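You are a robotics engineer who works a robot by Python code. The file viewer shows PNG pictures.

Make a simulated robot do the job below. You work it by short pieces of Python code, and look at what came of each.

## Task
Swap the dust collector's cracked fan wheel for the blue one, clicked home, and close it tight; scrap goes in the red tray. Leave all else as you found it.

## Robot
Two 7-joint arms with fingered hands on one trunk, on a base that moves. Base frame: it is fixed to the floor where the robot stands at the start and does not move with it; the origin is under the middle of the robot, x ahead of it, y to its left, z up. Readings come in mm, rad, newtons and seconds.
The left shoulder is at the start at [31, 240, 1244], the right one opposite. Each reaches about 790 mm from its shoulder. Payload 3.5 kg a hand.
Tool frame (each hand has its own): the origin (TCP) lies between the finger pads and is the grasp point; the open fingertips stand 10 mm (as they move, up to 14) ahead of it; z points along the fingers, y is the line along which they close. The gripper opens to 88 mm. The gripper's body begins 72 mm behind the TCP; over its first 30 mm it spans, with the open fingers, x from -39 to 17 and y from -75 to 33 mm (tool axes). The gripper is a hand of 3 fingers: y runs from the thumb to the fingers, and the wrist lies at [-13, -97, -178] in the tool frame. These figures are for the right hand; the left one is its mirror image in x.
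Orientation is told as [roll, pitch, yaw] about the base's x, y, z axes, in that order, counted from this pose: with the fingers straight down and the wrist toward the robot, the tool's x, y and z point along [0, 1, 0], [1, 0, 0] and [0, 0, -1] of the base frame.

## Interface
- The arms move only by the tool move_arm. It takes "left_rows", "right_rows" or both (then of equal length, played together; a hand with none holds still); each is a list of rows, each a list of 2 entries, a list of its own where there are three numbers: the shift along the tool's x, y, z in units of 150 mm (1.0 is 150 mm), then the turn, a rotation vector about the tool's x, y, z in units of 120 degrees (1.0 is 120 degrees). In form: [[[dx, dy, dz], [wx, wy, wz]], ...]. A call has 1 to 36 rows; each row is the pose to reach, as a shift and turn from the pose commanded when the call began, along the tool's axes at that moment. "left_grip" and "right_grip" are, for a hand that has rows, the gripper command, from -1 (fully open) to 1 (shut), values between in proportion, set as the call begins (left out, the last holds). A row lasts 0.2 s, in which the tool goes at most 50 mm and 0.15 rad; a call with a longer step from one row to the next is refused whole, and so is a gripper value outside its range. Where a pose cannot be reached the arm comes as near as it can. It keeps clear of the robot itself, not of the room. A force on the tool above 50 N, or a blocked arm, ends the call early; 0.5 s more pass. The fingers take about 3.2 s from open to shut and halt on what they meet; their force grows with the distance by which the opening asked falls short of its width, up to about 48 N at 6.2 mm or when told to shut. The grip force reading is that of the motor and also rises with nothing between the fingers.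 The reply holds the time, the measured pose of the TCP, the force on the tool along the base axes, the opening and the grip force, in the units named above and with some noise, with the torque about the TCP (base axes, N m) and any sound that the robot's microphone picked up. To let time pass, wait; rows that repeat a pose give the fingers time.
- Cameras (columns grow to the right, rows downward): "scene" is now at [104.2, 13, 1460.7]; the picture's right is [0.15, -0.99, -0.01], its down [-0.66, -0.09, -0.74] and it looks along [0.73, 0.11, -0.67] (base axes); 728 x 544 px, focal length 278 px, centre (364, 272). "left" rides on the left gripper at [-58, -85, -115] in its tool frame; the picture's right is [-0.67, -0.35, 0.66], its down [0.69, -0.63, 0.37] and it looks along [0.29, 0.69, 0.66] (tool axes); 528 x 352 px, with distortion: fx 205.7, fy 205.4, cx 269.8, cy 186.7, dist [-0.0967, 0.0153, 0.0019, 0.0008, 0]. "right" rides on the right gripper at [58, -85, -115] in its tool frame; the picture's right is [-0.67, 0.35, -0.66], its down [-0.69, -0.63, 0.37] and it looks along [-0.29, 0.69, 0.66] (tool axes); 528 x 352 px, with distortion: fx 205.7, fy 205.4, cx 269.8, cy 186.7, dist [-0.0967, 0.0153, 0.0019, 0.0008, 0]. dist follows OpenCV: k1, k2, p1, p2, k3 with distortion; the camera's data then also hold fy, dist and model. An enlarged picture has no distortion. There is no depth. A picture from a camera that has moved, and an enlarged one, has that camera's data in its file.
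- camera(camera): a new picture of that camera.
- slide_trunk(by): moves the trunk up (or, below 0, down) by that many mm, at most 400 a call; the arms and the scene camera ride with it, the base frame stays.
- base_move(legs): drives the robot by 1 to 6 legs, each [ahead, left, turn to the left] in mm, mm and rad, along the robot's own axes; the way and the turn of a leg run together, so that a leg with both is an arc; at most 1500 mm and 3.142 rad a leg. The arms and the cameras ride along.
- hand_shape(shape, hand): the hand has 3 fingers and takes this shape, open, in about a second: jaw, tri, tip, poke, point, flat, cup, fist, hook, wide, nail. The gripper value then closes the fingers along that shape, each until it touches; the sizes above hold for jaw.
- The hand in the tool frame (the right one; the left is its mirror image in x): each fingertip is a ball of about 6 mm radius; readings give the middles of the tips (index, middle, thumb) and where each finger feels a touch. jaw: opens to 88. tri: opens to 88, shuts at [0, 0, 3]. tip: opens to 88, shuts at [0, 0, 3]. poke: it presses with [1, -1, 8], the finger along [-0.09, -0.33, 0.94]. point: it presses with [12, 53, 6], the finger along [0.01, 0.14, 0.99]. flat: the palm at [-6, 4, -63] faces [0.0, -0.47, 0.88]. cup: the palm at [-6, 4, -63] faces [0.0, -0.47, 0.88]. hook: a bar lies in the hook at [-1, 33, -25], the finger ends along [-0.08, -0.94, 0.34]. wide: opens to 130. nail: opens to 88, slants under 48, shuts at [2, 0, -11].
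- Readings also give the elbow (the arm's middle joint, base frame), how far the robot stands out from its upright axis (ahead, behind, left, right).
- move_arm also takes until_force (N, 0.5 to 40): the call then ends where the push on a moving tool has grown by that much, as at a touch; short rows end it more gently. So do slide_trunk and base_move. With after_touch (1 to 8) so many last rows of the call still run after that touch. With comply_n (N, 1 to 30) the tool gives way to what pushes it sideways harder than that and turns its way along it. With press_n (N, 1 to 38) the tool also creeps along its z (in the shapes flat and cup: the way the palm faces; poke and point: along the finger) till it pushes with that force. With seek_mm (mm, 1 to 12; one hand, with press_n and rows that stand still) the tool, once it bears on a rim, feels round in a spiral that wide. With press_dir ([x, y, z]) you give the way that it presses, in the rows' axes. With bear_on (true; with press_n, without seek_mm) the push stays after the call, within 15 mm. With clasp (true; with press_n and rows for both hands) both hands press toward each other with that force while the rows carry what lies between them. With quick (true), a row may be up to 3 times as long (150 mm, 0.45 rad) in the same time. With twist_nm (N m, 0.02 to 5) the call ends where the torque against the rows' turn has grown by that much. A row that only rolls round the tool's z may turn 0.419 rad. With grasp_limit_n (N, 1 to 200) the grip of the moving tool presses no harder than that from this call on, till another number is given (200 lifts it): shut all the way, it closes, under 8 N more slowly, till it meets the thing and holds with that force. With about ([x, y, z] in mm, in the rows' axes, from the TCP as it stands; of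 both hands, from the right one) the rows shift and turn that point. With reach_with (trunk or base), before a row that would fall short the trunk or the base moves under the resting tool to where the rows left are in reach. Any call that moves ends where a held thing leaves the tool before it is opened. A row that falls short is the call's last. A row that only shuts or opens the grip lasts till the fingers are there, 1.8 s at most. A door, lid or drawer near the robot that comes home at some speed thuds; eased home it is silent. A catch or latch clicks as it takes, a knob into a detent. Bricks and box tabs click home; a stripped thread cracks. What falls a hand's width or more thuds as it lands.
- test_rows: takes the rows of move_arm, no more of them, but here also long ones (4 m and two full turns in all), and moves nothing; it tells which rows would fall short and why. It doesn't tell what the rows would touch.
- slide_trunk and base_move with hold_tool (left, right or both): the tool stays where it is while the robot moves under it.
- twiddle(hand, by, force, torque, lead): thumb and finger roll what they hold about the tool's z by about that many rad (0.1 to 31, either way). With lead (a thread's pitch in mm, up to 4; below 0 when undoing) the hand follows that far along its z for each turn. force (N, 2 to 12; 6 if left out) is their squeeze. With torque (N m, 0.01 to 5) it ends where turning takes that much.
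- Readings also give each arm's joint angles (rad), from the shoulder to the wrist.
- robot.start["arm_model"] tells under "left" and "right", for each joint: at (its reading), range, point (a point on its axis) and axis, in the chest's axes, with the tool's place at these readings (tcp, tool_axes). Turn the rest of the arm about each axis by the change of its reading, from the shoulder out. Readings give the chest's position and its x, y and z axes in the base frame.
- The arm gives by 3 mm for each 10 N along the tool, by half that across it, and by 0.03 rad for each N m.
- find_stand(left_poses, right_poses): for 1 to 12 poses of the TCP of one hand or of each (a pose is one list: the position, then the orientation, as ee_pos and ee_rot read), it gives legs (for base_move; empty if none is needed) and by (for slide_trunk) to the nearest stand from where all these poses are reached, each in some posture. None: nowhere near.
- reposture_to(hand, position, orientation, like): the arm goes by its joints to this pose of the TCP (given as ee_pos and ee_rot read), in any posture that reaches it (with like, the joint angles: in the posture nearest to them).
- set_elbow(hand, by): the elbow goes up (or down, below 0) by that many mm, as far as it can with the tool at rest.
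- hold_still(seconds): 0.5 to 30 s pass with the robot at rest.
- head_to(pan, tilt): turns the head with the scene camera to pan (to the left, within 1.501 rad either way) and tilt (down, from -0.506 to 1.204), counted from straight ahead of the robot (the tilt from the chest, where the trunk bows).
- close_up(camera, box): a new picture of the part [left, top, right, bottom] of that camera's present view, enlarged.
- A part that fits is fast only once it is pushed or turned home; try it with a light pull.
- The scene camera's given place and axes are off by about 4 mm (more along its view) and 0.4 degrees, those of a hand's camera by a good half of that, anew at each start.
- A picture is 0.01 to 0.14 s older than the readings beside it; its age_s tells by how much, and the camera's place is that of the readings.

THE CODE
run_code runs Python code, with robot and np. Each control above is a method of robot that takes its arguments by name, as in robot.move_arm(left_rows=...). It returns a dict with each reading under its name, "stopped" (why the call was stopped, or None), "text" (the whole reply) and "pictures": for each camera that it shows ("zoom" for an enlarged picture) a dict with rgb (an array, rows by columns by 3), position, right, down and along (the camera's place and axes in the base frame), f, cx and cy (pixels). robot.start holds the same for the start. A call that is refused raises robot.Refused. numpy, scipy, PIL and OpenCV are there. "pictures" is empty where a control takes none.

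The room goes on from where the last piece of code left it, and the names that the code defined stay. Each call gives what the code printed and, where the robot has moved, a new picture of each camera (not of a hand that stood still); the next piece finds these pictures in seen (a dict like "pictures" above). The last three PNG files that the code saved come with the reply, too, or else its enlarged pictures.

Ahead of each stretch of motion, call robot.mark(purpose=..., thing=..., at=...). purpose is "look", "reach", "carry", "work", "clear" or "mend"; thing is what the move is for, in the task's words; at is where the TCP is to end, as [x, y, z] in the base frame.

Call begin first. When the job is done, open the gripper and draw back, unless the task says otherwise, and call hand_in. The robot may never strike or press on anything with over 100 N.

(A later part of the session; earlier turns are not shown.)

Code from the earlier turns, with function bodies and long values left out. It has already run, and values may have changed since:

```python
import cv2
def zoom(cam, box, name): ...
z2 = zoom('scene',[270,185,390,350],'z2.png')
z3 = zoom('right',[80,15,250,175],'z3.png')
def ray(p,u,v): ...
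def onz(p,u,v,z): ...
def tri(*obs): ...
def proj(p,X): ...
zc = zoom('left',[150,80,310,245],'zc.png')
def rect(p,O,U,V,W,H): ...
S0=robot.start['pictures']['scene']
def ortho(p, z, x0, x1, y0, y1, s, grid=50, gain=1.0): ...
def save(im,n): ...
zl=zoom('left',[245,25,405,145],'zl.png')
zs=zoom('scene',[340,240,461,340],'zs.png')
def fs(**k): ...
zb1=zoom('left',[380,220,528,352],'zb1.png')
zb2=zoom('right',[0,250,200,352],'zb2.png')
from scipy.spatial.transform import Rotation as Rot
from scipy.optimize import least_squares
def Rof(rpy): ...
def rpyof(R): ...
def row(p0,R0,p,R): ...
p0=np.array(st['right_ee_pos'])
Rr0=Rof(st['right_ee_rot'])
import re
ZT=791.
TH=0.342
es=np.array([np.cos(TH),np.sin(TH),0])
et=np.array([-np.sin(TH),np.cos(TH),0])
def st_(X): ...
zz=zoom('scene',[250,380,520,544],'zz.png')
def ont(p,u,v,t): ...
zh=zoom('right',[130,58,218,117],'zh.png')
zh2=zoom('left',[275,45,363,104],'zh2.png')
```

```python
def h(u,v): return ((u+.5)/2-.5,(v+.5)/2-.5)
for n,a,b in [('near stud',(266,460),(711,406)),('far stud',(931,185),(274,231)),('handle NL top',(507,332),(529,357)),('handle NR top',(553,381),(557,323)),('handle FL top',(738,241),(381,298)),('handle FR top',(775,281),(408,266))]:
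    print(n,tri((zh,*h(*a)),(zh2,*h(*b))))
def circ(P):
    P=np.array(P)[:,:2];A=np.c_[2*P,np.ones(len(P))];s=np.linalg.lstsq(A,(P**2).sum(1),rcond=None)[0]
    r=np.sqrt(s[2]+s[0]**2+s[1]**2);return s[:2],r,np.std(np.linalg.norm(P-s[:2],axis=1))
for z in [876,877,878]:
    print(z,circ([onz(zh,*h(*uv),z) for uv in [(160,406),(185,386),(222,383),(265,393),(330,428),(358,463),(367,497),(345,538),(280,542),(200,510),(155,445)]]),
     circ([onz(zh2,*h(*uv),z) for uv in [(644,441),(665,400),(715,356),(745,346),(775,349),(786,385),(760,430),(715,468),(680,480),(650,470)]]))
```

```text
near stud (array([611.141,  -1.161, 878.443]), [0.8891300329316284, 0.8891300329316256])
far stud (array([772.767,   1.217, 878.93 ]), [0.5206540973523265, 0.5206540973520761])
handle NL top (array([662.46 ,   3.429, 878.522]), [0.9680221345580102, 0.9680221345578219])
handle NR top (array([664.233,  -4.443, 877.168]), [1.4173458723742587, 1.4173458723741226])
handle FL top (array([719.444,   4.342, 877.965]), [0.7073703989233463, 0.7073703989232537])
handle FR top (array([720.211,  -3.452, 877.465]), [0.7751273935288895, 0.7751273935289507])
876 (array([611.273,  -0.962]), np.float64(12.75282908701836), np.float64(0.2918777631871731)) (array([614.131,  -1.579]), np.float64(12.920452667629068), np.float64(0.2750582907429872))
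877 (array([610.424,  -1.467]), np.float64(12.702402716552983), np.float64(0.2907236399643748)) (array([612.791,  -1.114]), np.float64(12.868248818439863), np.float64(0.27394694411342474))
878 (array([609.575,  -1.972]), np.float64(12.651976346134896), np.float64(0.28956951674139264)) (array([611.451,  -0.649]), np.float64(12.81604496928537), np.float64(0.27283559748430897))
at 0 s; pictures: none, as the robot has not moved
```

```python
from scipy.spatial.transform import Slerp
last=robot.start
def show(r,hand='right'):
    global last
    last=r
    print('t',r.get('time'),'stopped',r.get('stopped'))
    print('  pos',r[hand+'_ee_pos'],'rot',r[hand+'_ee_rot'],'F',r[hand+'_contact_force'],'T',r[hand+'_wrist_torque'],'gap',r[hand+'_finger_gap'],'gf',r[hand+'_gripper_force'])
    print('  tips',r[hand+'_fingertips'],'q',r[hand+'_joint angles'],'elbow st',st_(r[hand+'_elbow']).round())
    std=set(robot.start.keys())
    for k in r:
        if k not in std: print('  ',k,':',r[k])
    return r
robot.mark(purpose='reach',thing='near thumb nut of the dust collector',at=[565,60,1013])
r=show(robot.base_move(legs=[[60,52,0.364]]))
print(r['text'])
r=robot.head_to(pan=-0.35,tilt=0.85);last=r
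```

```text
t 2.0 stopped None
  pos [568.0, 56.7, 1012.5] rot [-0.002, 0.004, 0.359] F [-0.2, 0.2, 0.0] T [0.01, 0.03, 0.01] gap 87.7 gf 0.1
  tips [[4.8, 48.6, 2.0], [-8.6, 50.4, 2.8], [0.2, -49.7, 0.4]] q [0.52, -0.129, 0.126, 2.049, 0.674, -2.307, 0.789] elbow st [ 252. -146.  990.]
time: 2.0
left_ee_pos: [332.6, 353.0, 1009.3]
left_ee_rot: [-0.001, 0.004, 0.362]
left_contact_force: [-1.0, -0.1, -0.2]
left_wrist_torque: [0.01, -0.03, 0.01]
left_finger_gap: 87.7
left_gripper_force: 0.1
left_shape: jaw
left_fingertips: [[-4.9, 49.3, 1.8], [9.7, 50.8, 3.3], [0.2, -49.8, 1.7]]
left_joint angles: [0.279, 0.188, -0.241, 2.463, 1.185, -2.712, 1.538]
left_elbow: [66.9, 372.0, 961.8]
right_ee_pos: [568.0, 56.7, 1012.5]
right_ee_rot: [-0.002, 0.004, 0.359]
right_contact_force: [-0.2, 0.2, 0.0]
right_wrist_torque: [0.01, 0.03, 0.01]
right_finger_gap: 87.7
right_gripper_force: 0.1
right_shape: jaw
right_fingertips: [[4.8, 48.6, 2.0], [-8.6, 50.4, 2.8], [0.2, -49.7, 0.4]]
right_joint angles: [0.52, -0.129, 0.126, 2.049, 0.674, -2.307, 0.789]
right_elbow: [286.4, -52.8, 989.6]
trunk travel left (down, up): [-320.0, 135.0]
robot x, y, heading: [49.9, 60.1, 0.362]
stands out: [547.0, 252.0, 347.0, 307.0]
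chest position: [38.9, 57.3, 1245.6]
chest axes: [[0.9346, 0.3518, -0.0522], [-0.3523, 0.9359, -0.0007], [0.0486, 0.0191, 0.9986]]
head pan, tilt: [0.147, 0.682]
at 3 s; pictures: scene, right, left
```

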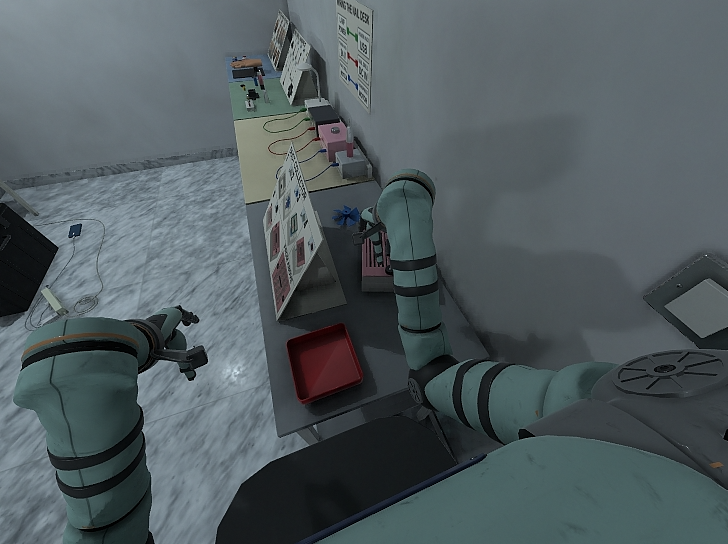

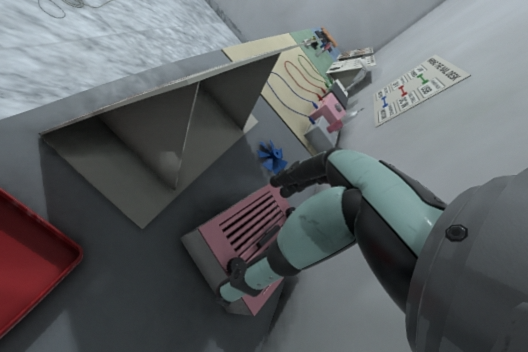

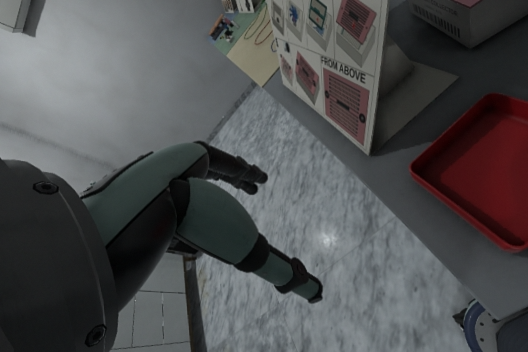

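```python
def cur(hand='right'):
    return np.array(last[hand+'_ee_pos'],float),Rof(last[hand+'_ee_rot'])
def path(p0,R0,wps,step=40.,astep=0.13,blend=25.):
    # wps: list of (pos,R); corners rounded, ends eased
    P=[p0]+[np.array(w[0],float) for w in wps];Rs=[R0]+[w[1] for w in wps]
    dp=[];dq=[]
    for i in range(len(P)-1):
        ang=np.linalg.norm(Rot.from_matrix(Rs[i].T@Rs[i+1]).as_rotvec())
        n=max(2,int(max(np.linalg.norm(P[i+1]-P[i]),ang/astep*step)*2))
        u=np.linspace(0,1,n,endpoint=False)
        dp.append(P[i]+u[:,None]*(P[i+1]-P[i]))
        dq.append((Rot.from_matrix(R0.T)*Slerp([0,1],Rot.from_matrix([Rs[i],Rs[i+1]]))(u)).as_rotvec())
    D=np.c_[np.vstack(dp+[P[-1][None]]),np.vstack(dq+[Rot.from_matrix(R0.T@Rs[-1]).as_rotvec()[None]])]
    if len(wps)>1 and blend>0:
        k=int(blend*2);E=D.copy()
        for i in range(len(D)):
            w=min(k,i,len(D)-1-i);E[i]=D[i-w:i+w+1].mean(0)
        D=E
    d=np.diff(D,axis=0);c=np.r_[0,np.cumsum(np.maximum(np.linalg.norm(d[:,:3],axis=1)/step,np.linalg.norm(d[:,3:],axis=1)/astep)+1e-9)]
    n=max(1,int(np.ceil(c[-1]*1.25)))
    u=np.arange(1,n+1)/n;u=0.5*u+0.5*(3*u*u-2*u**3)
    X=np.stack([np.interp(u*c[-1],c,D[:,j]) for j in range(6)],1)
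    return [[list(map(float,R0.T@(x[:3]-p0)/150.)),list(map(float,x[3:]/np.deg2rad(120)))] for x in X]
def go(wps,hand='right',grip=None,step=40.,astep=0.13,blend=25.,test=True,hold=0,**kw):
    p0,R0_=cur(hand)
    rows=path(p0,R0_,wps,step,astep,blend);rows+= [rows[-1]]*hold
    if test:
        tx=robot.test_rows(**{hand+'_rows':rows})['text']
        if 'every row is in reach' not in tx: raise Exception(tx)
    a={hand+'_rows':rows};a.update(kw)
    if grip is not None:a[hand+'_grip']=grip
    return show(robot.move_arm(**a),hand)
def rel(d,n=1,w=(0,0,0),grip=None,hold=0,**kw):
    # shift d (mm) and turn w (rad), both in base axes, from the commanded pose
    p0,R0_=cur()
    rows=[[list(map(float,R0_.T@np.array(d,float)/150.*i/n)),list(map(float,R0_.T@np.array(w,float)/np.deg2rad(120)*i/n))] for i in range(1,n+1)];rows+=[rows[-1]]*hold
    if grip is not None:kw['right_grip']=grip
    return show(robot.move_arm(right_rows=rows,**kw))
def G(mm): return float(1-2*mm/88.)
def Y(a): return Rof([0,0,a])
def look(X,name,cam='right',half=44,gain=1.7,sc=2):
    p=robot.camera(camera=cam)['pictures'][cam];H,W=p['rgb'].shape[:2]
    u,v=proj(p,np.array(X,float))[0];hh=half*H/W
    u=float(np.clip(u,half,W-half));v=float(np.clip(v,hh,H-hh))
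    z=dict(robot.close_up(camera=cam,box=[u-half,v-hh,u+half,v+hh])['pictures']['zoom'])
    z['raw']=z['rgb']
    z['rgb']=cv2.resize(np.clip(255*(z['rgb']/255.*gain)**0.8,0,255).astype(np.uint8),None,fx=sc,fy=sc,interpolation=cv2.INTER_CUBIC)
    z['f']*=sc;z['cx']=(z['cx']+.5)*sc-.5;z['cy']=(z['cy']+.5)*sc-.5
    if 'fy' in z:z['fy']*=sc
    save(z['rgb'],name);return z
zw1=look([915,132,810],'zw1.png')
N1=np.array([611.1,-1.2,878.5]);N2=np.array([772.5,1.2,878.5])
robot.mark(purpose='reach',thing='near thumb nut',at=[611,-1,875])
show(robot.hand_shape(shape='tip',hand='right'))
go([([611,-1,905],Y(0.2))],grip=G(42))
zn1=look([611,-1,885],'zn1.png',half=66)
```

```text
t 4.2 stopped None
  pos [566.7, 56.9, 1012.7] rot [0.0, 0.002, 0.359] F [0.5, -1.4, -1.0] T [-0.04, -0.02, 0.02] gap 86.3 gf 0.1
  tips [[0.3, 48.1, 1.6], [-7.4, -3.8, -34.3], [0.2, -49.7, 0.4]] q [0.52, -0.129, 0.126, 2.049, 0.674, -2.307, 0.789] elbow st [ 252. -146.  990.]
t 6.4 stopped None
  pos [610.1, -2.4, 908.4] rot [0.004, 0.0, 0.202] F [-0.4, -0.2, 0.0] T [0.0, 0.02, 0.02] gap 40.2 gf 0.1
  tips [[0.2, 26.2, 2.9], [-7.5, -3.2, -39.2], [0.1, -27.0, 3.2]] q [0.34, 0.262, -0.052, 1.831, 0.637, -1.775, 0.897] elbow st [ 218. -265.  975.]
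   right joints allow a turn about the tool's z of : [1.222, -4.887]
at 6 s; pictures: scene, right, zw1.png, zn1.png
```

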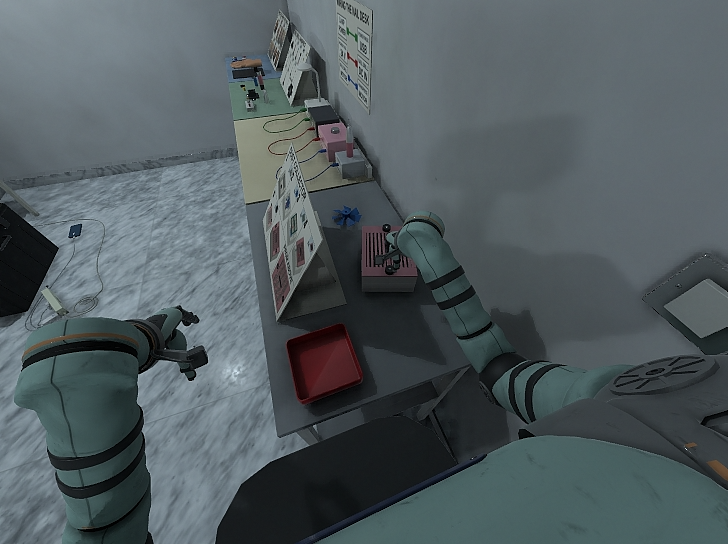

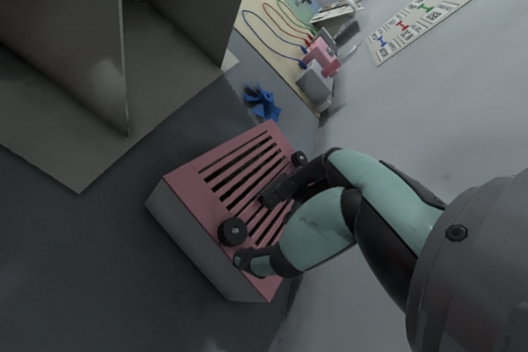

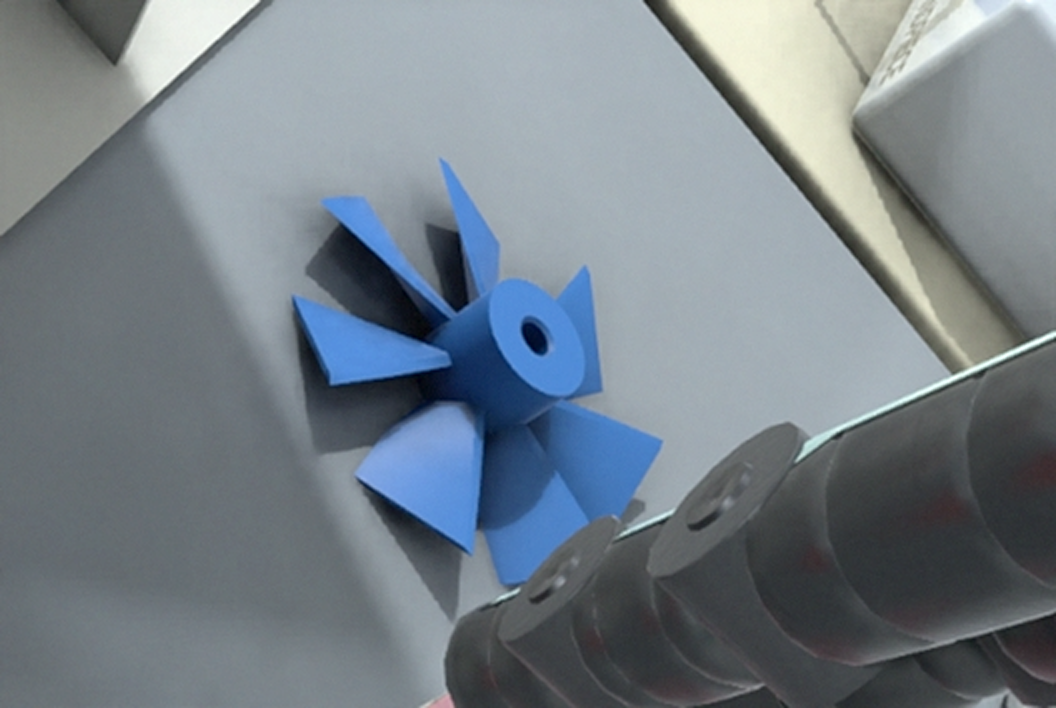

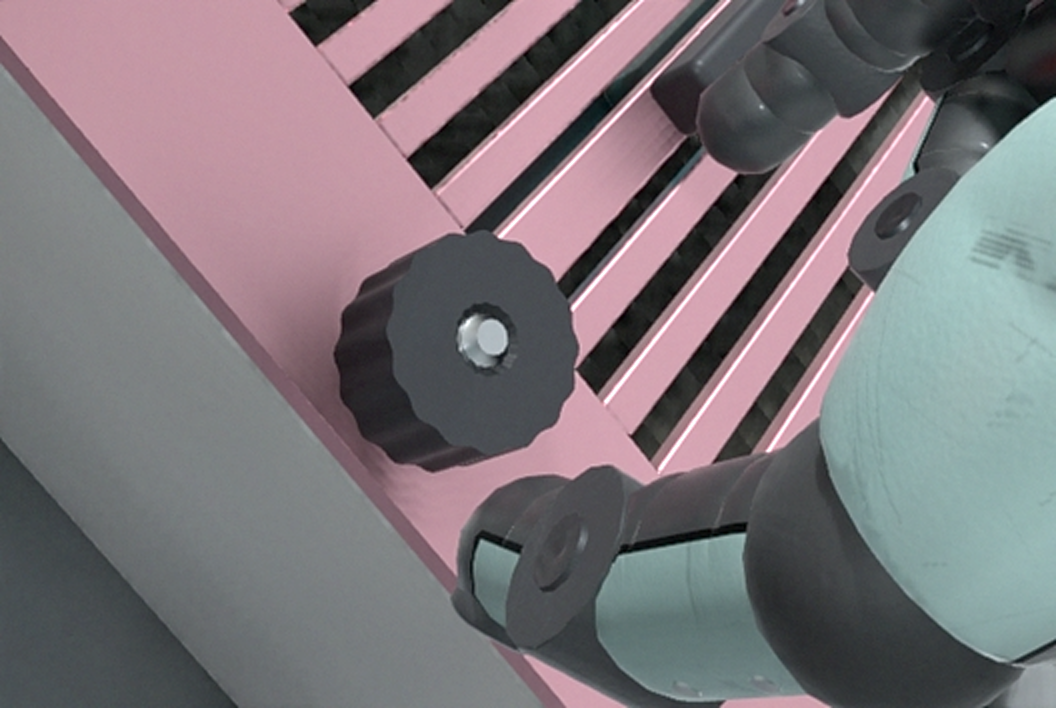

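```python
print(onz(zn1,492,338,878.5), tri((zn1,492,338),(zh,*h(266,460)),(zh2,*h(711,406))), tri((zn1,492,338),(zh,*h(266,460))))
print('hub',tri((zw1,537,336),(z3,335,71),(zl,80,239)))
ps=[]
for i in range(6):
    r=robot.camera(camera='right');ps.append(r['pictures']['right']['position'])
print(np.array(ps), r.keys())
p,R=cur()
for tp in last['right_fingertips']: print(proj(zn1,p+R@np.array(tp)))
zf=look([700,20,866],'zf.png',half=100)
zn2=look(N2,'zn2.png')
zw2=look([915,132,810],'zw2.png')
```

```text
[611.312   1.52  878.5  ] (array([612.182,  -0.292, 877.331]), [1.4753446042095997, 1.0706504520509743, 1.4567880122033487]) (array([614.014,   0.468, 874.068]), [0.18744217201084915, 0.1874421720107363])
hub (array([916.699, 133.793, 815.297]), [1.7040014446517853, 0.7040304917897995, 1.0775948131944555])
[[ 515.6   38.1 1023.7]
 [ 515.6   38.1 1023.7]
 [ 515.6   38.1 1023.7]
 [ 515.6   38.1 1023.7]
 [ 515.6   38.1 1023.7]
 [ 515.6   38.1 1023.7]] dict_keys(['stopped', 'text', 'taken', 'pictures'])
[[754.911 125.588]]
[[1042.776  279.091]]
[[536.176 558.223]]
at 6 s; pictures: zf.png, zn2.png, zw2.png
```

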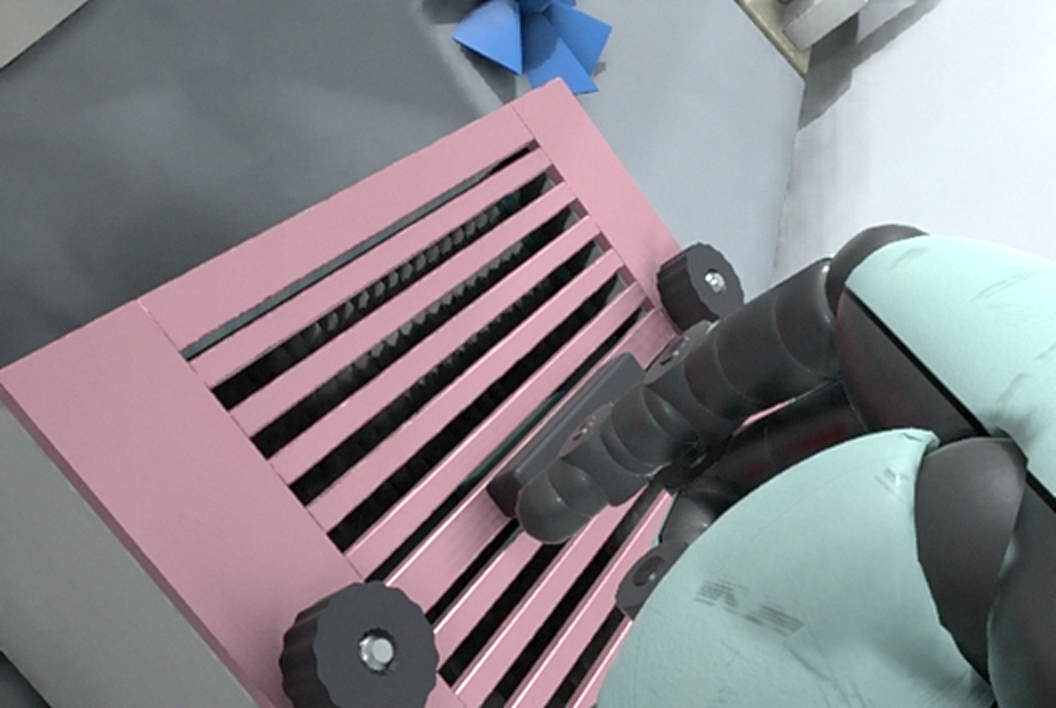

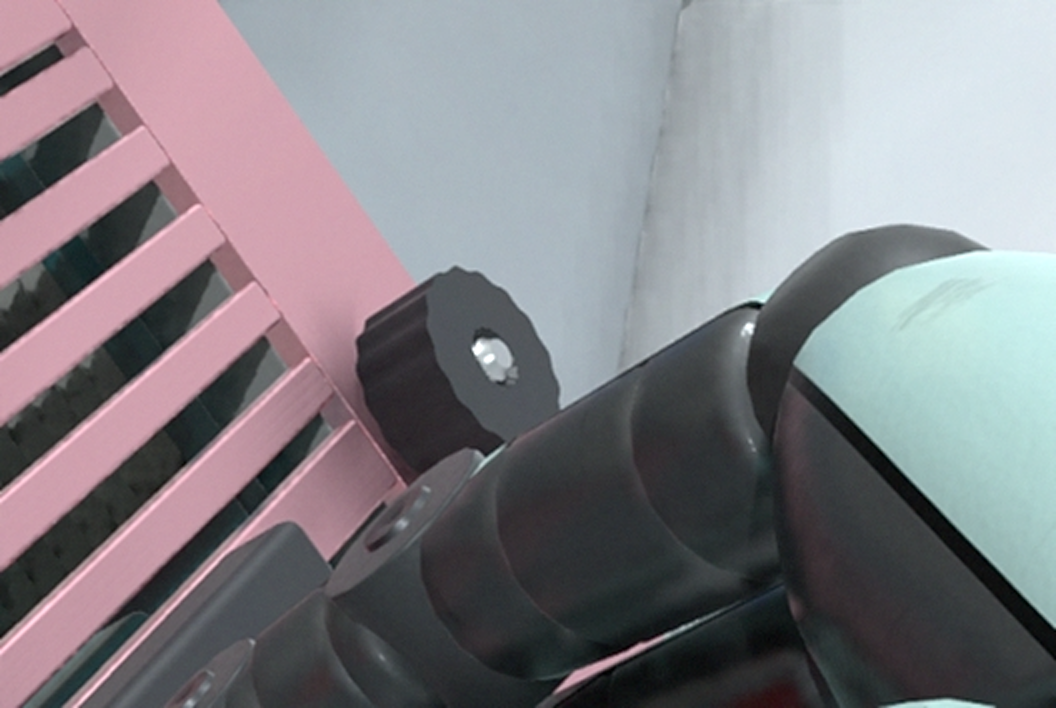

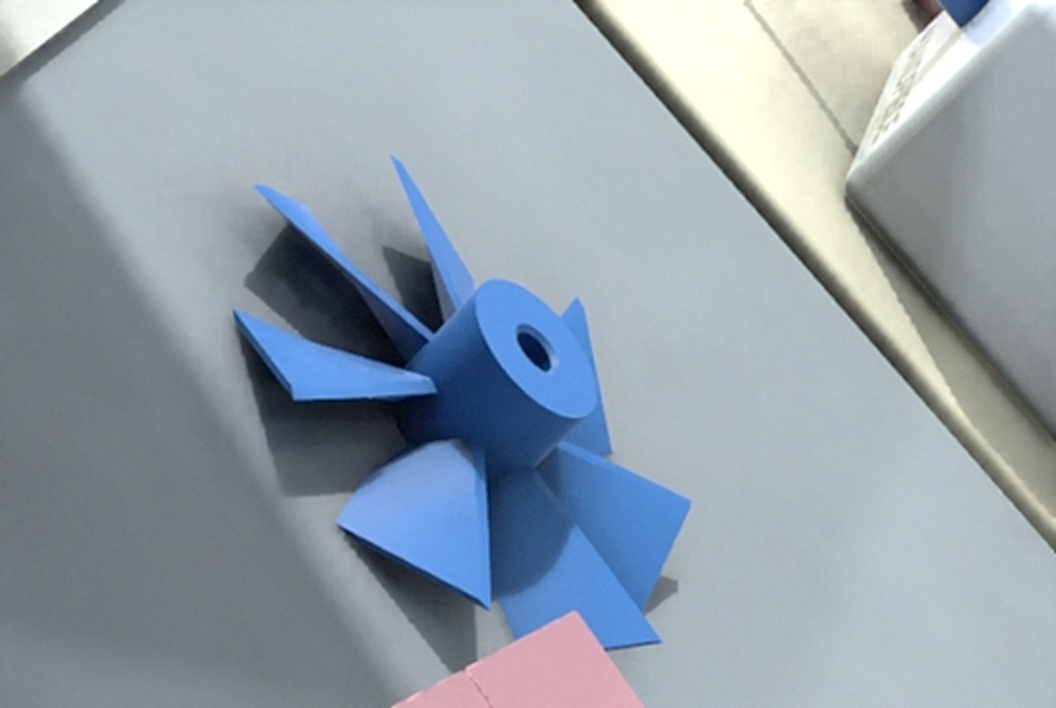

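```python
OBS=[]
def ob(cam,pose,p,**pts):
    for n,uv in pts.items(): OBS.append((cam,pose,p,uv,n))
ob('scene','s0',zs,n1=(361.5,369),n2=(374,155),NL=(213,393),NR=(509,423),FR=(499,165),FL=(249,145),NLb=(211,482),NRb=(489,511),hub=(184,71))
ob('right','r0',z3,NL=(132,127),NR=(311,290),FR=(421,207),FL=(319,91),NLb=(129,202),NRb=(283,331),hub=(335,71))
ob('left','l0',zl,NL=(229,277),NR=(395,95),FR=(236,66),FL=(127,203),NLb=(273,331),NRb=(423,178),hub=(80,239))
ob('right','r0',zh,n1=h(266,460),n2=h(931,185))
ob('left','l0',zh2,n1=h(711,406),n2=h(274,231),FL=h(63,528))
ob('right','r1',zw1,hub=(537,336))
ob('right','r2',zn1,n1=(492,338));ob('right','r2',zn2,n2=(501,353));ob('right','r2',zw2,hub=(537,349),FL=(576,610));ob('right','r2',zf,NL=(-1,371))
p,R=cur()
TIPOBS=[('right','r2',zn1,(748,122),p+R@np.array(last['right_fingertips'][0]))]
def corr(p,e):
    q=dict(p);M=np.array([p['right'],p['down'],p['along']]).T
    M2=M@Rot.from_rotvec(e[3:]).as_matrix()
    q['position']=np.array(p['position'])+M@e[:3];q['right'],q['down'],q['along']=M2.T
    return q
KNOWN=[]
def bundle(eq):
    names=sorted({o[4] for o in OBS});poses=sorted({o[1] for o in OBS});cams=['right','left','scene']
    x0=np.r_[np.zeros(18+6*len(poses)),np.concatenate([tri(*[(o[2],*o[3]) for o in OBS if o[4]==n])[0] for n in names])]
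    def un(x):
        return {c:x[6*i:6*i+6] for i,c in enumerate(cams)},{c:x[18+6*i:24+6*i] for i,c in enumerate(poses)},{n:x[18+6*len(poses)+3*i:][:3] for i,n in enumerate(names)}
    def f(x):
        E,Pz,X=un(x);r=[]
        for c,ps,p,uv,n in OBS: r+=list((proj(corr(p,E[c]+Pz[ps]),X[n])[0]-uv)/1.5)
        for c,ps,p,uv,P in TIPOBS: r+=list((proj(corr(p,E[c]),P)[0]-uv)/5)
        for c in cams:
            k=1 if c=='scene' else .55
            r+=list(E[c][:3]/(np.array([3,3,5])*k))+list(E[c][3:]/(0.005*k))
        for c in poses: r+=list(Pz[c][:3]/0.4)+list(Pz[c][3:]/0.001)
        for a,b in eq: r.append((X[a][2]-X[b][2])/0.2)
        for n,v,sg in KNOWN: r+=list((X[n]-v)/sg)
        return np.array(r)
    s=least_squares(f,x0,x_scale='jac');E,Pz,X=un(s.x);sd=un(np.sqrt(np.diag(np.linalg.inv(s.jac.T@s.jac))))[2]
    print('cost',s.cost,len(s.fun));print(E)
    for n in names: print(n,X[n],sd[n])
    return E,X
EQ=[('n1','n2'),('NL','NR'),('NL','FL'),('NL','FR'),('NLb','NRb')]
E,X=bundle(EQ)
```

```text
cost 10.129507160229613 123
{'right': array([ 0.553,  0.066,  0.565, -0.002,  0.002,  0.   ]), 'left': array([ 0.197,  1.644,  0.882, -0.001, -0.001,  0.002]), 'scene': array([-2.001, -0.192,  2.14 , -0.   , -0.005,  0.001])}
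FL [795.303  75.748 859.721] [3.104 0.84  2.345]
FR [796.553 -72.568 859.734] [3.171 1.304 2.346]
NL [601.168  73.391 859.725] [1.993 0.749 2.34 ]
NLb [601.037  73.399 784.078] [2.38  0.995 3.006]
NR [602.317 -75.585 859.729] [2.159 1.173 2.342]
NRb [603.61  -75.501 784.084] [2.383 1.257 3.006]
hub [928.174 134.638 806.896] [4.344 1.138 2.99 ]
n1 [615.731  -0.775 872.922] [1.982 0.802 2.146]
n2 [780.794   1.185 872.928] [2.735 0.898 2.148]
at 6 s; pictures: none, as the robot has not moved
```

```python
go([([614,-0.5,885],Y(0.2)),([614,-0.5,865],Y(0.2))],step=4,blend=5,until_force=2.5)
print(last['text'])
zn3=look([614,-1,875],'zn3.png',half=55)
```

```text
t 9.7 stopped stopped in row 14 (right hand): the force on the tool changed by as much as was asked; the commanded pose now lies on the row's line, as far along as the tool got
  pos [615.1, 0.5, 867.0] rot [-0.004, 0.002, 0.199] F [0.1, 0.4, 0.3] T [-0.02, 0.0, 0.0] gap 40.2 gf 0.1
  tips [[0.5, 26.2, 2.3], [-7.5, -3.2, -39.2], [0.1, -27.0, 3.2]] q [0.318, 0.274, -0.103, 1.724, 0.552, -1.606, 0.862] elbow st [ 210. -267.  972.]
   right joints allow a turn about the tool's z of : [1.396, -2.618]
   stopped in row 14 (right hand) : the force on the tool changed by as much as was asked; the commanded pose now lies on the row's line, as far along as the tool got
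time: 9.7
left_ee_pos: [331.7, 351.1, 1008.9]
left_ee_rot: [-0.001, 0.004, 0.362]
left_contact_force: [-0.9, -0.9, 0.2]
left_wrist_torque: [0.0, -0.02, -0.03]
left_finger_gap: 87.7
left_gripper_force: 0.1
left_shape: jaw
left_fingertips: [[-4.9, 49.3, 1.8], [9.7, 50.8, 3.3], [0.2, -49.8, 1.7]]
left_joint angles: [0.279, 0.19, -0.243, 2.463, 1.183, -2.707, 1.536]
left_elbow: [69.3, 374.4, 961.1]
right_ee_pos: [615.1, 0.5, 867.0]
right_ee_rot: [-0.004, 0.002, 0.199]
right_contact_force: [0.1, 0.4, 0.3]
right_wrist_torque: [-0.02, 0.0, 0.0]
right_finger_gap: 40.2
right_gripper_force: 0.1
right_shape: tip
right_fingertips: [[0.5, 26.2, 2.3], [-7.5, -3.2, -39.2], [0.1, -27.0, 3.2]]
right_joint angles: [0.318, 0.274, -0.103, 1.724, 0.552, -1.606, 0.862]
right_elbow: [287.5, -180.6, 971.8]
right joints allow a turn about the tool's z of: [1.396, -2.618]
trunk travel left (down, up): [-320.0, 135.0]
robot x, y, heading: [49.9, 60.0, 0.362]
stands out: [554.0, 252.0, 347.0, 374.0]
chest position: [37.6, 57.2, 1246.1]
chest axes: [[0.9347, 0.3517, -0.0515], [-0.3522, 0.9359, 0.0003], [0.0483, 0.0179, 0.9987]]
head pan, tilt: [-0.353, 0.85]
stopped in row 14 (right hand): the force on the tool changed by as much as was asked; the commanded pose now lies on the row's line, as far along as the tool got
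at 10 s; pictures: scene, right, zn3.png
```

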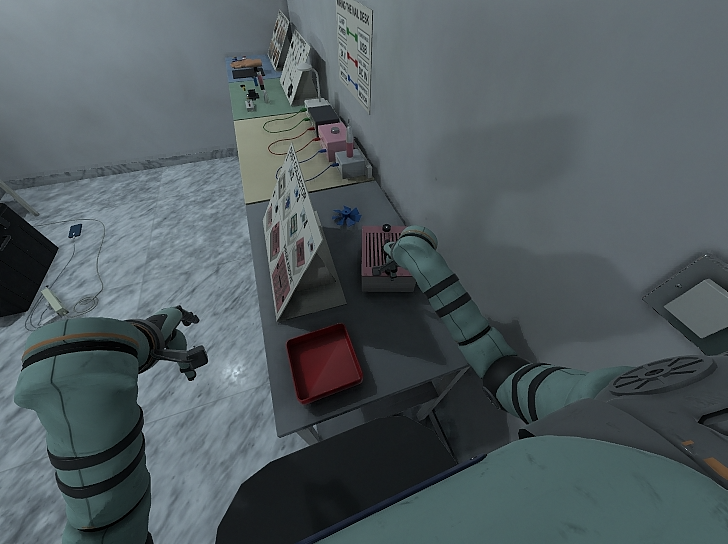

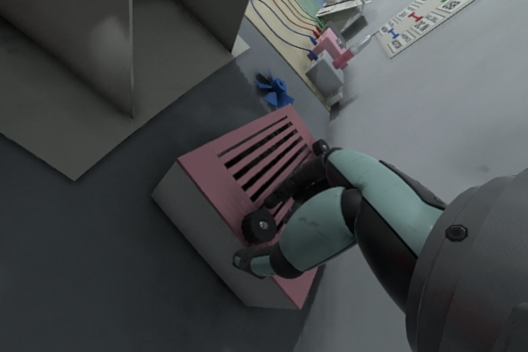

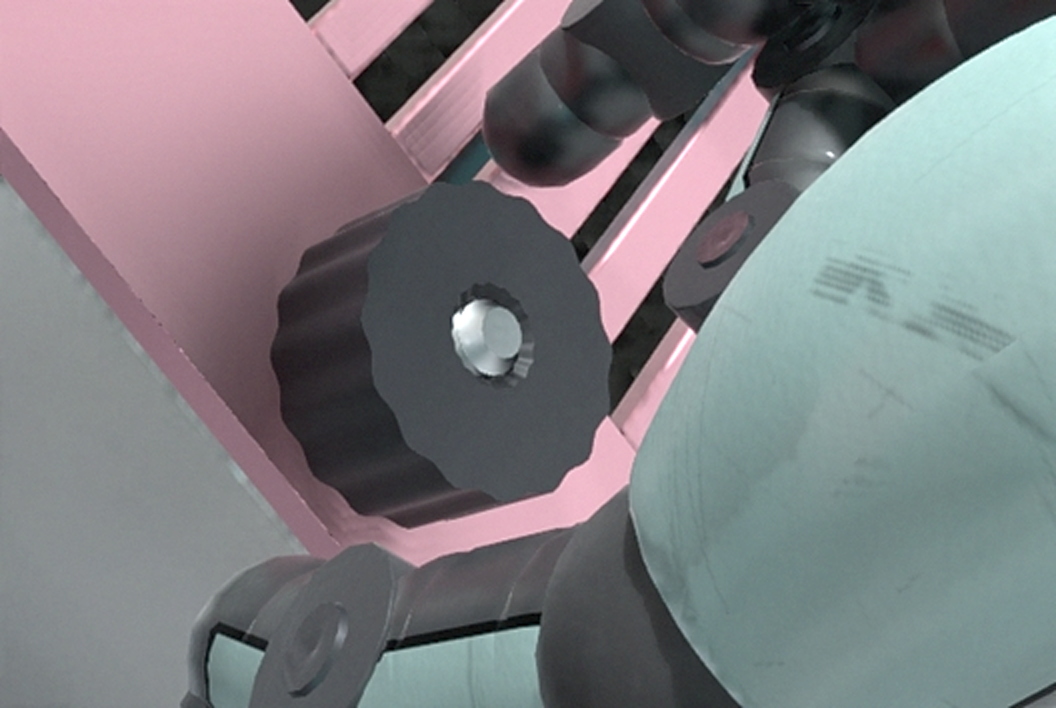

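```python
ob('right','r3',zn3,n1=(502,332))
zg=look([640,70,859],'zg.png',half=110)
KNOWN[:]=[('NL',np.array([602,73,858.8]),np.array([50,50,0.5]))]
E,X=bundle(EQ)
C=lambda p,c='right':corr(p,E[c])
print(onz(C(zn3),502,332,X['n1'][2]))
for z in [869,870,871]:
    print(z,circ([onz(C(zn3),*uv,z) for uv in [(436,183),(480,181),(524,199),(567,237),(598,290),(612,354),(590,460),(553,492),(503,501),(448,486),(403,448),(372,388),(361,322),(368,259),(396,210)]]))
for z in [858,859,860]:
    print(z,circ([onz(C(zn3),*uv,z) for uv in [(305,250),(277,297),(270,357),(281,420),(312,477),(357,515),(410,528)]]))
```

```text
cost 10.744999731983631 134
{'right': array([ 0.658,  0.118,  1.168, -0.002,  0.001,  0.   ]), 'left': array([ 0.262,  1.852,  1.173, -0.002, -0.001,  0.002]), 'scene': array([-2.036, -0.226,  1.953, -0.   , -0.006,  0.001])}
FL [796.23   75.967 858.808] [1.443 0.777 0.526]
FR [797.435 -72.61  858.82 ] [1.792 1.037 0.527]
NL [601.754  73.581 858.811] [0.911 0.697 0.488]
NLb [601.599  73.584 783.058] [1.616 0.948 1.762]
NR [602.927 -75.67  858.814] [1.168 0.867 0.525]
NRb [604.187 -75.57  783.064] [1.662 0.999 1.764]
hub [928.813 134.886 806.121] [3.412 1.111 1.97 ]
n1 [616.367  -0.736 871.998] [1.062 0.619 0.876]
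n2 [781.727   1.246 872.008] [1.596 0.741 0.882]
[616.162  -0.399 871.998]
869 (array([617.633,  -1.193]), np.float64(12.914849275138591), np.float64(0.13907883202531043))
870 (array([616.788,  -0.819]), np.float64(12.801377517131874), np.float64(0.1378568650289748))
871 (array([615.942,  -0.444]), np.float64(12.68790575916308), np.float64(0.13663489803321927))
858 (array([616.776,  -0.69 ]), np.float64(12.665145394962112), np.float64(0.06435479564824159))
859 (array([616.012,  -0.352]), np.float64(12.563674492285724), np.float64(0.063839196418603))
860 (array([615.248,  -0.015]), np.float64(12.462203589601142), np.float64(0.06332359718902841))
at 10 s; pictures: zg.png
```

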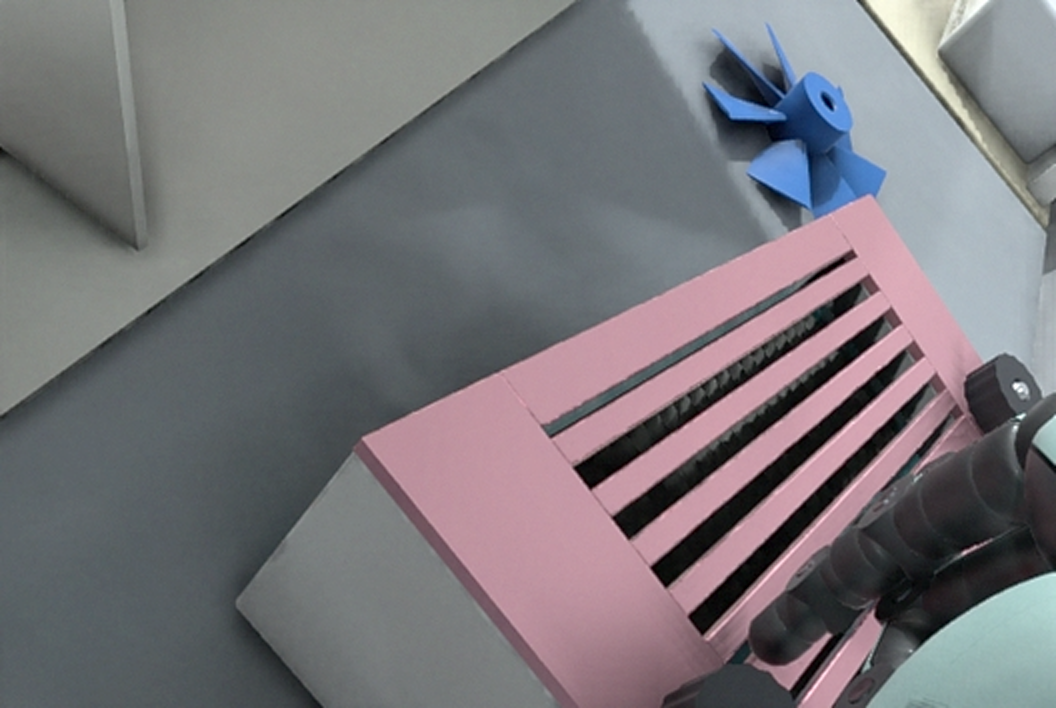

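```python
ob('right','r3',zg,NL=(361,438),FL=(872,194),NLb=(235,603),hub=(829,102),n2=(1023,388))
robot.mark(purpose='work',thing='near thumb nut',at=[616.5,-0.6,881])
go([([616.5,-0.6,869.0],Y(0.2))])
r=show(robot.twiddle(hand='right',by=-18.85,lead=-1.0,force=8))
print(r['text'][-600:])
zn4=look([616,-1,875],'zn4.png',half=55)
```

```text
t 10.4 stopped None
  pos [616.7, -0.3, 870.2] rot [-0.001, -0.004, 0.202] F [-0.2, 0.5, 0.4] T [-0.05, 0.01, 0.01] gap 40.2 gf 0.0
  tips [[0.5, 26.2, 2.3], [-7.5, -3.2, -39.2], [0.1, -27.0, 3.2]] q [0.316, 0.278, -0.098, 1.73, 0.557, -1.602, 0.86] elbow st [ 210. -269.  970.]
   right joints allow a turn about the tool's z of : [1.396, -2.618]
t 14.5 stopped the arm was blocked (forearm on something outside); the commanded pose is now the measured one
  pos [613.9, 0.1, 870.6] rot [-0.004, -0.002, 0.894] F [1.7, -2.5, 0.5] T [0.01, 0.01, -0.05] gap 19.2 gf 7.9
  tips [[-0.2, 16.3, 4.0], [-7.3, -2.0, -49.0], [-0.8, -15.3, 2.4]] q [0.363, 0.518, -0.155, 1.609, 1.141, -1.407, 0.124] elbow st [ 222. -332. 1003.]
   right_touch : [[-0.2, 12.2, 3.7], None, [-0.9, -12.4, 1.9]]
   the right forearm leant on something, up to 33 N : 
   stops so far : 1
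   fingers rolled : -0.541
   strokes : 1
right_joint angles: [0.363, 0.518, -0.155, 1.609, 1.141, -1.407, 0.124]
right_elbow: [320.6, -238.0, 1003.2]
the right forearm leant on something, up to 33 N
trunk travel left (down, up): [-320.0, 135.0]
robot x, y, heading: [49.9, 60.1, 0.362]
stands out: [548.0, 252.0, 347.0, 447.0]
chest position: [37.1, 57.2, 1244.6]
chest axes: [[0.9347, 0.3517, -0.0513], [-0.3522, 0.9359, -0.0003], [0.048, 0.0183, 0.9987]]
head pan, tilt: [-0.353, 0.85]
stops so far: 1
stopped: the arm was blocked (forearm on something outside); the commanded pose is now the measured one
fingers rolled: -0.541
strokes: 1
at 14 s; pictures: scene, right, zn4.png
```

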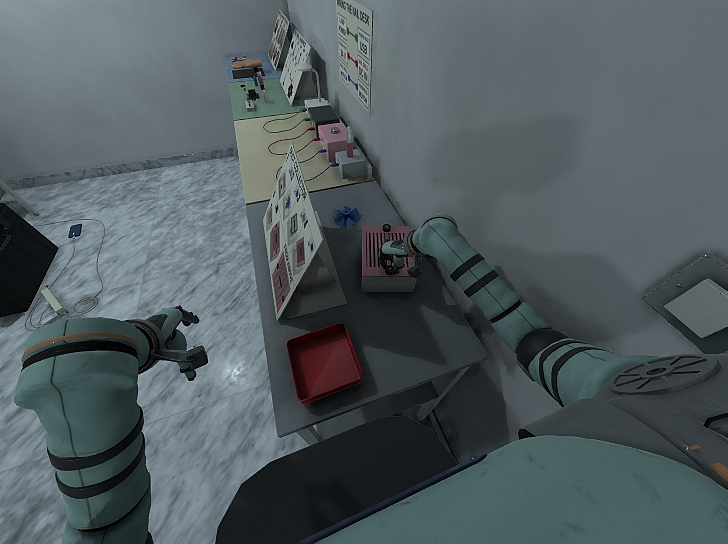

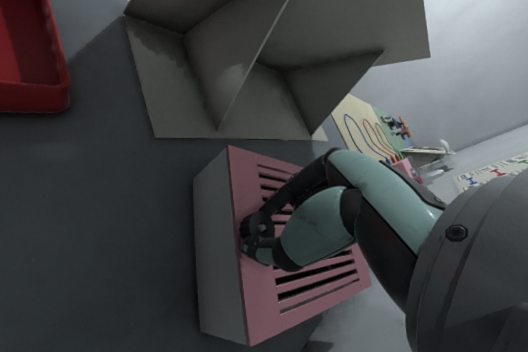

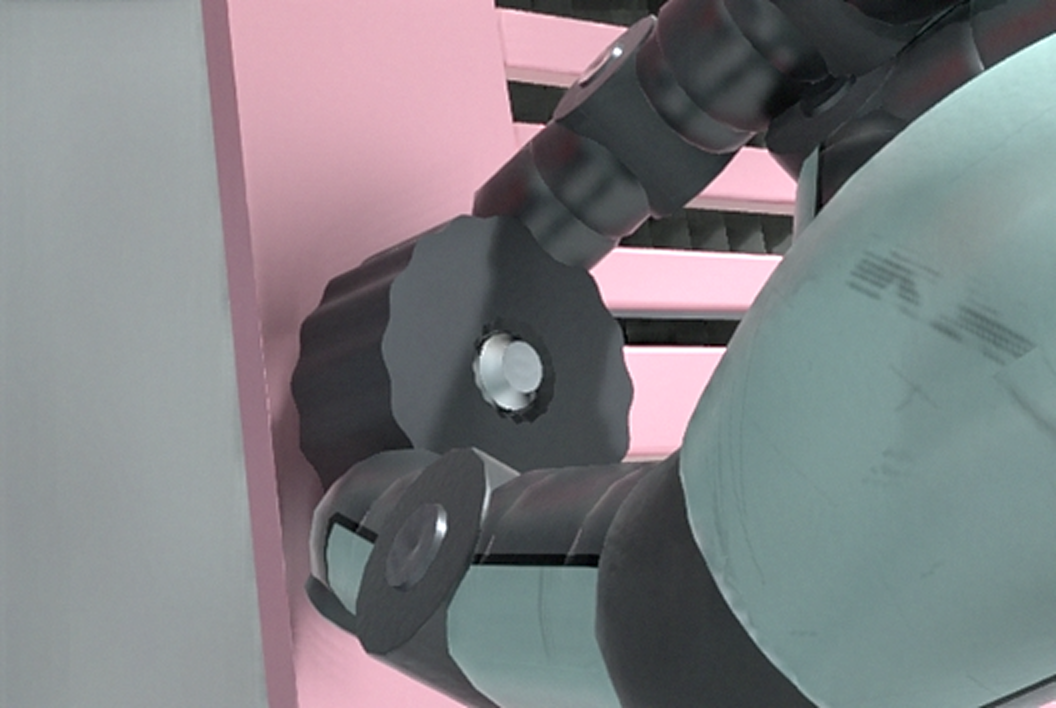

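```python
AM=robot.start['arm_model']['right']
def fk(q,ch=None):
    ch=ch or (np.array(last['chest position']),np.array(last['chest axes']).T)
    T=np.eye(4);T[:3,:3]=ch[1];T[:3,3]=ch[0];pts=[];axs=[]
    for i in range(7):
        a=np.array(AM['axis'][i]);a/=np.linalg.norm(a);c=np.array(AM['point'][i])
        pts.append(T[:3,:3]@c+T[:3,3]);axs.append(T[:3,:3]@a)
        M=np.eye(4);M[:3,:3]=Rot.from_rotvec(a*(q[i]-AM['at'][i])).as_matrix();M[:3,3]=c-M[:3,:3]@c;T=T@M
    return T[:3,:3]@np.array(AM['tcp'])+T[:3,3],T[:3,:3]@np.array(AM['tool_axes']).T,np.array(pts),np.array(axs)
p,R,pts,axs=fk(last['right_joint angles']);print(p,rpyof(R),pts[3],last['right_elbow'])
def track(q,pg,Rg,n=30,qn=None,kn=0.,W=np.ones(7),ch=None):
    q=np.array(q,float);pa,Ra,_,_=fk(q,ch);sl=Slerp([0,1],Rot.from_matrix([Ra,Rg]))
    for u in list(np.linspace(0,1,n+1)[1:])+[1,1]:
        p,R,pts,axs=fk(q,ch);J=np.r_[np.cross(axs,p-pts).T/1000,axs.T]
        e=np.r_[(pa+u*(np.array(pg)-pa)-p)/1000,Rot.from_matrix(sl(u).as_matrix()@R.T).as_rotvec()]
        Ji=W[:,None]*np.linalg.pinv(J*W);dq=Ji@e
        if qn is not None: dq+=(np.eye(7)-Ji@J)@(np.array(qn)-q)*kn
        q+=dq
    return q,st_(fk(q,ch)[2][3])
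qa=[0.52, -0.129, 0.126, 2.049, 0.674, -2.307, 0.789]
qb=[0.316, 0.278, -0.098, 1.73, 0.557, -1.602, 0.86]
print(track(qa,[610.1,-2.4,908.4],Y(.202)),' true [0.34, 0.262, -0.052, 1.831, 0.637, -1.775, 0.897]')
print(track(qb,[616,0,870],Y(.894)),' true',last['right_joint angles'])
for y in [-.3,-.8,-1.2,-1.57]: print(y,track(qb,[616,0,870],Y(y)))
zp=look([600,170,950],'zp.png',half=160)
zpl=look([550,170,950],'zpl.png',cam='left',half=140)
zps=look([620,170,950],'zps.png',cam='scene',half=110,sc=1)
```

```text
[613.982  -0.352 871.963] [-0.003 -0.005  0.892] [ 323.674 -237.574 1002.719] [320.6, -238.0, 1003.2]
(array([ 0.344,  0.095,  0.082,  1.822,  0.523, -1.774,  0.724]), array([ 216.151, -219.053,  964.901]))  true [0.34, 0.262, -0.052, 1.831, 0.637, -1.775, 0.897]
(array([ 0.371,  0.513, -0.153,  1.591,  1.144, -1.409,  0.114]), array([ 227.668, -330.649, 1002.982]))  true [0.363, 0.518, -0.155, 1.609, 1.141, -1.407, 0.124]
-0.3 (array([ 0.372,  0.064, -0.038,  1.654,  0.198, -1.799,  1.31 ]), array([ 223.316, -205.089,  967.134]))
-0.8 (array([ 0.499, -0.121,  0.105,  1.48 , -0.076, -1.99 ,  1.753]), array([ 249.378, -147.852,  984.136]))
-1.2 (array([ 0.659, -0.223,  0.311,  1.279, -0.226, -2.133,  2.138]), array([ 279.82 , -114.594, 1011.935]))
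-1.57 (array([ 0.847, -0.256,  0.573,  1.056, -0.302, -2.26 ,  2.534]), array([ 313.694,  -99.655, 1046.484]))
at 14 s; pictures: zp.png, zpl.png, zps.png
```

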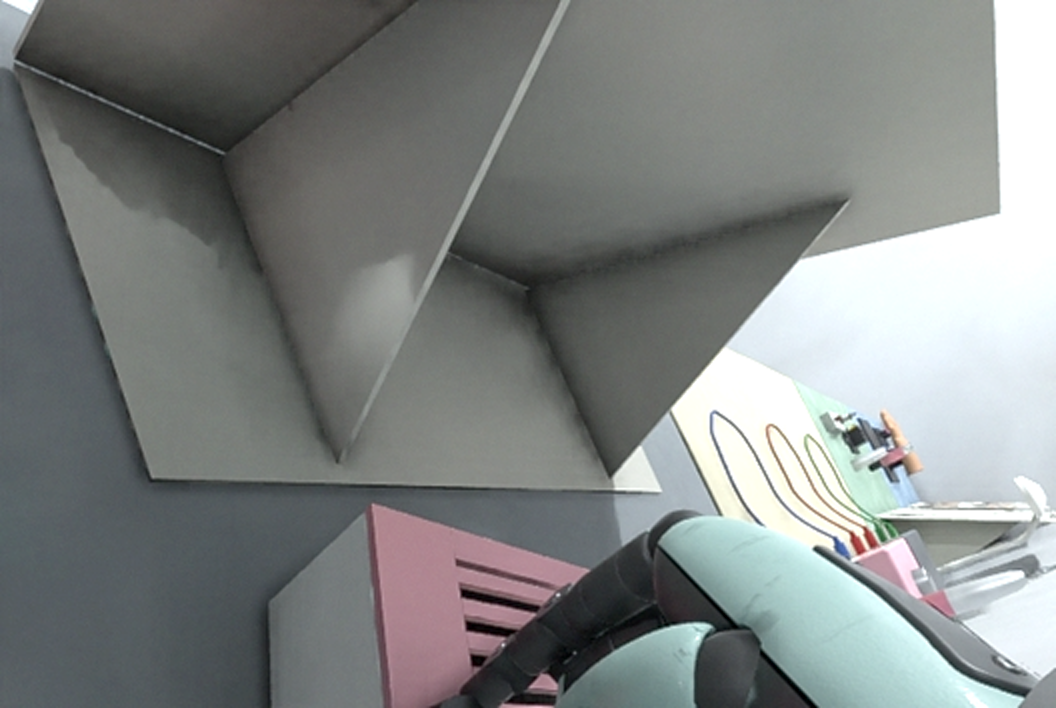

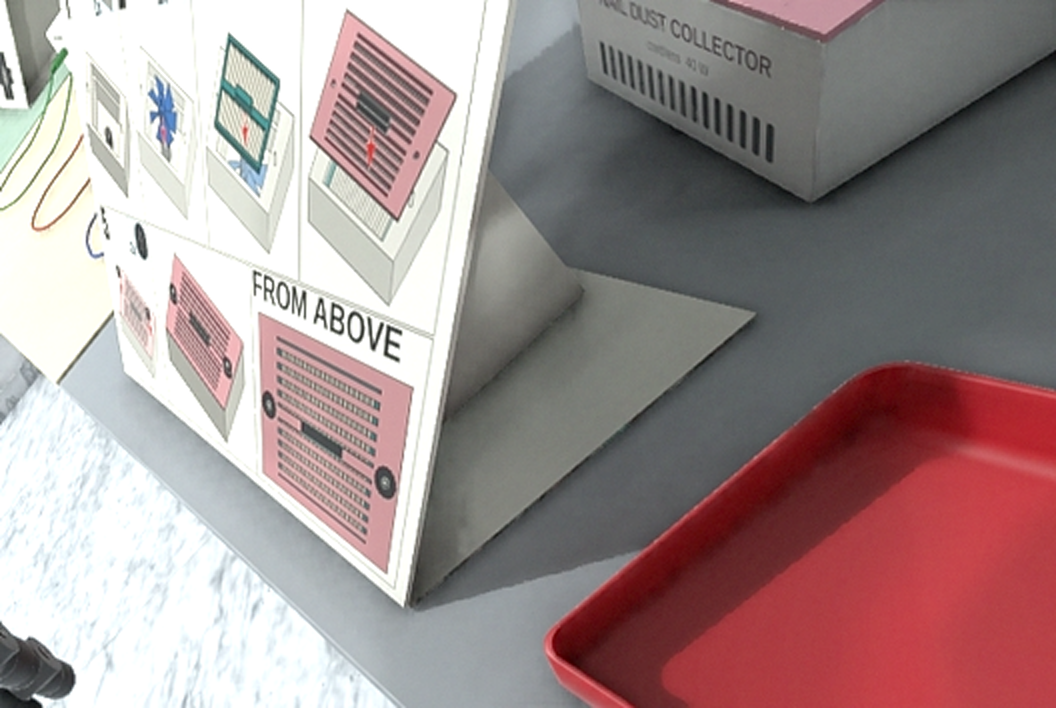

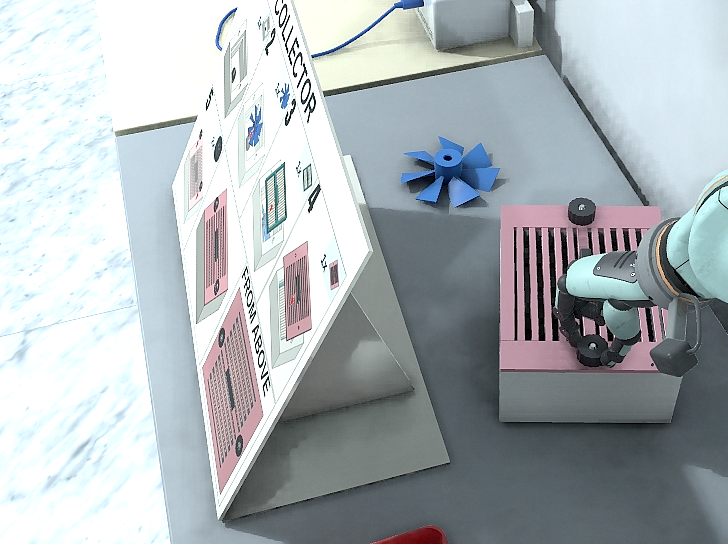

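```python
print('stud now',onz(C(zn4),523,366,872.0))
PC=tri((C(zps,'scene'),372,251),(C(z2,'scene'),379,290),(C(zc,'left'),238,38));print(PC,st_(PC[0]))
robot.mark(purpose='mend',thing='forearm off the wall, new grip on the near thumb nut',at=[616.5,-0.6,869.5])
rel([0,0,0],grip=G(35))
go([([616.5,-0.6,869.3],Y(-0.8))],astep=0.14)
zn5=look([616,-1,875],'zn5.png',half=55)
zps=look([560,100,1040],'zps.png',cam='scene',half=110,sc=1)
```

```text
stud now [618.878  -1.782 872.   ]
(array([ 547.239,  152.748, 1044.7  ]), [0.2212422040379354, 0.6305438863563895, 0.41281277541365463]) [ 566.773  -39.627 1044.7  ]
t 16.0 stopped None
  pos [613.8, 0.1, 870.4] rot [-0.004, 0.0, 0.892] F [0.6, -0.2, -0.1] T [0.01, 0.01, -0.01] gap 33.8 gf 0.1
  tips [[-0.3, 22.6, 4.4], [-6.8, -3.6, -40.4], [-0.2, -24.0, 3.1]] q [0.363, 0.518, -0.157, 1.609, 1.14, -1.408, 0.126] elbow st [ 229. -329. 1003.]
   left_mean force : [0.01, 0.1, -0.03]
   right_mean force : [0.46, -0.42, 0.55]
   right joints allow a turn about the tool's z of : [2.094, -1.92]
   the right forearm leant on something, up to 6 N : 
   stops so far : 1
t 20.2 stopped None
  pos [619.1, -1.9, 869.0] rot [0.005, 0.005, -0.799] F [0.2, -0.2, 0.2] T [0.01, 0.01, 0.02] gap 34.3 gf 0.0
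  tips [[-0.3, 22.6, 4.4], [-7.1, -2.7, -40.1], [-0.2, -24.0, 3.1]] q [0.503, 0.138, -0.182, 1.491, 0.365, -2.204, 2.1] elbow st [ 263. -218.  986.]
   right joints allow a turn about the tool's z of : [1.047, -3.491]
   stops so far : 1
at 20 s; pictures: scene, right, zn5.png, zps.png
```

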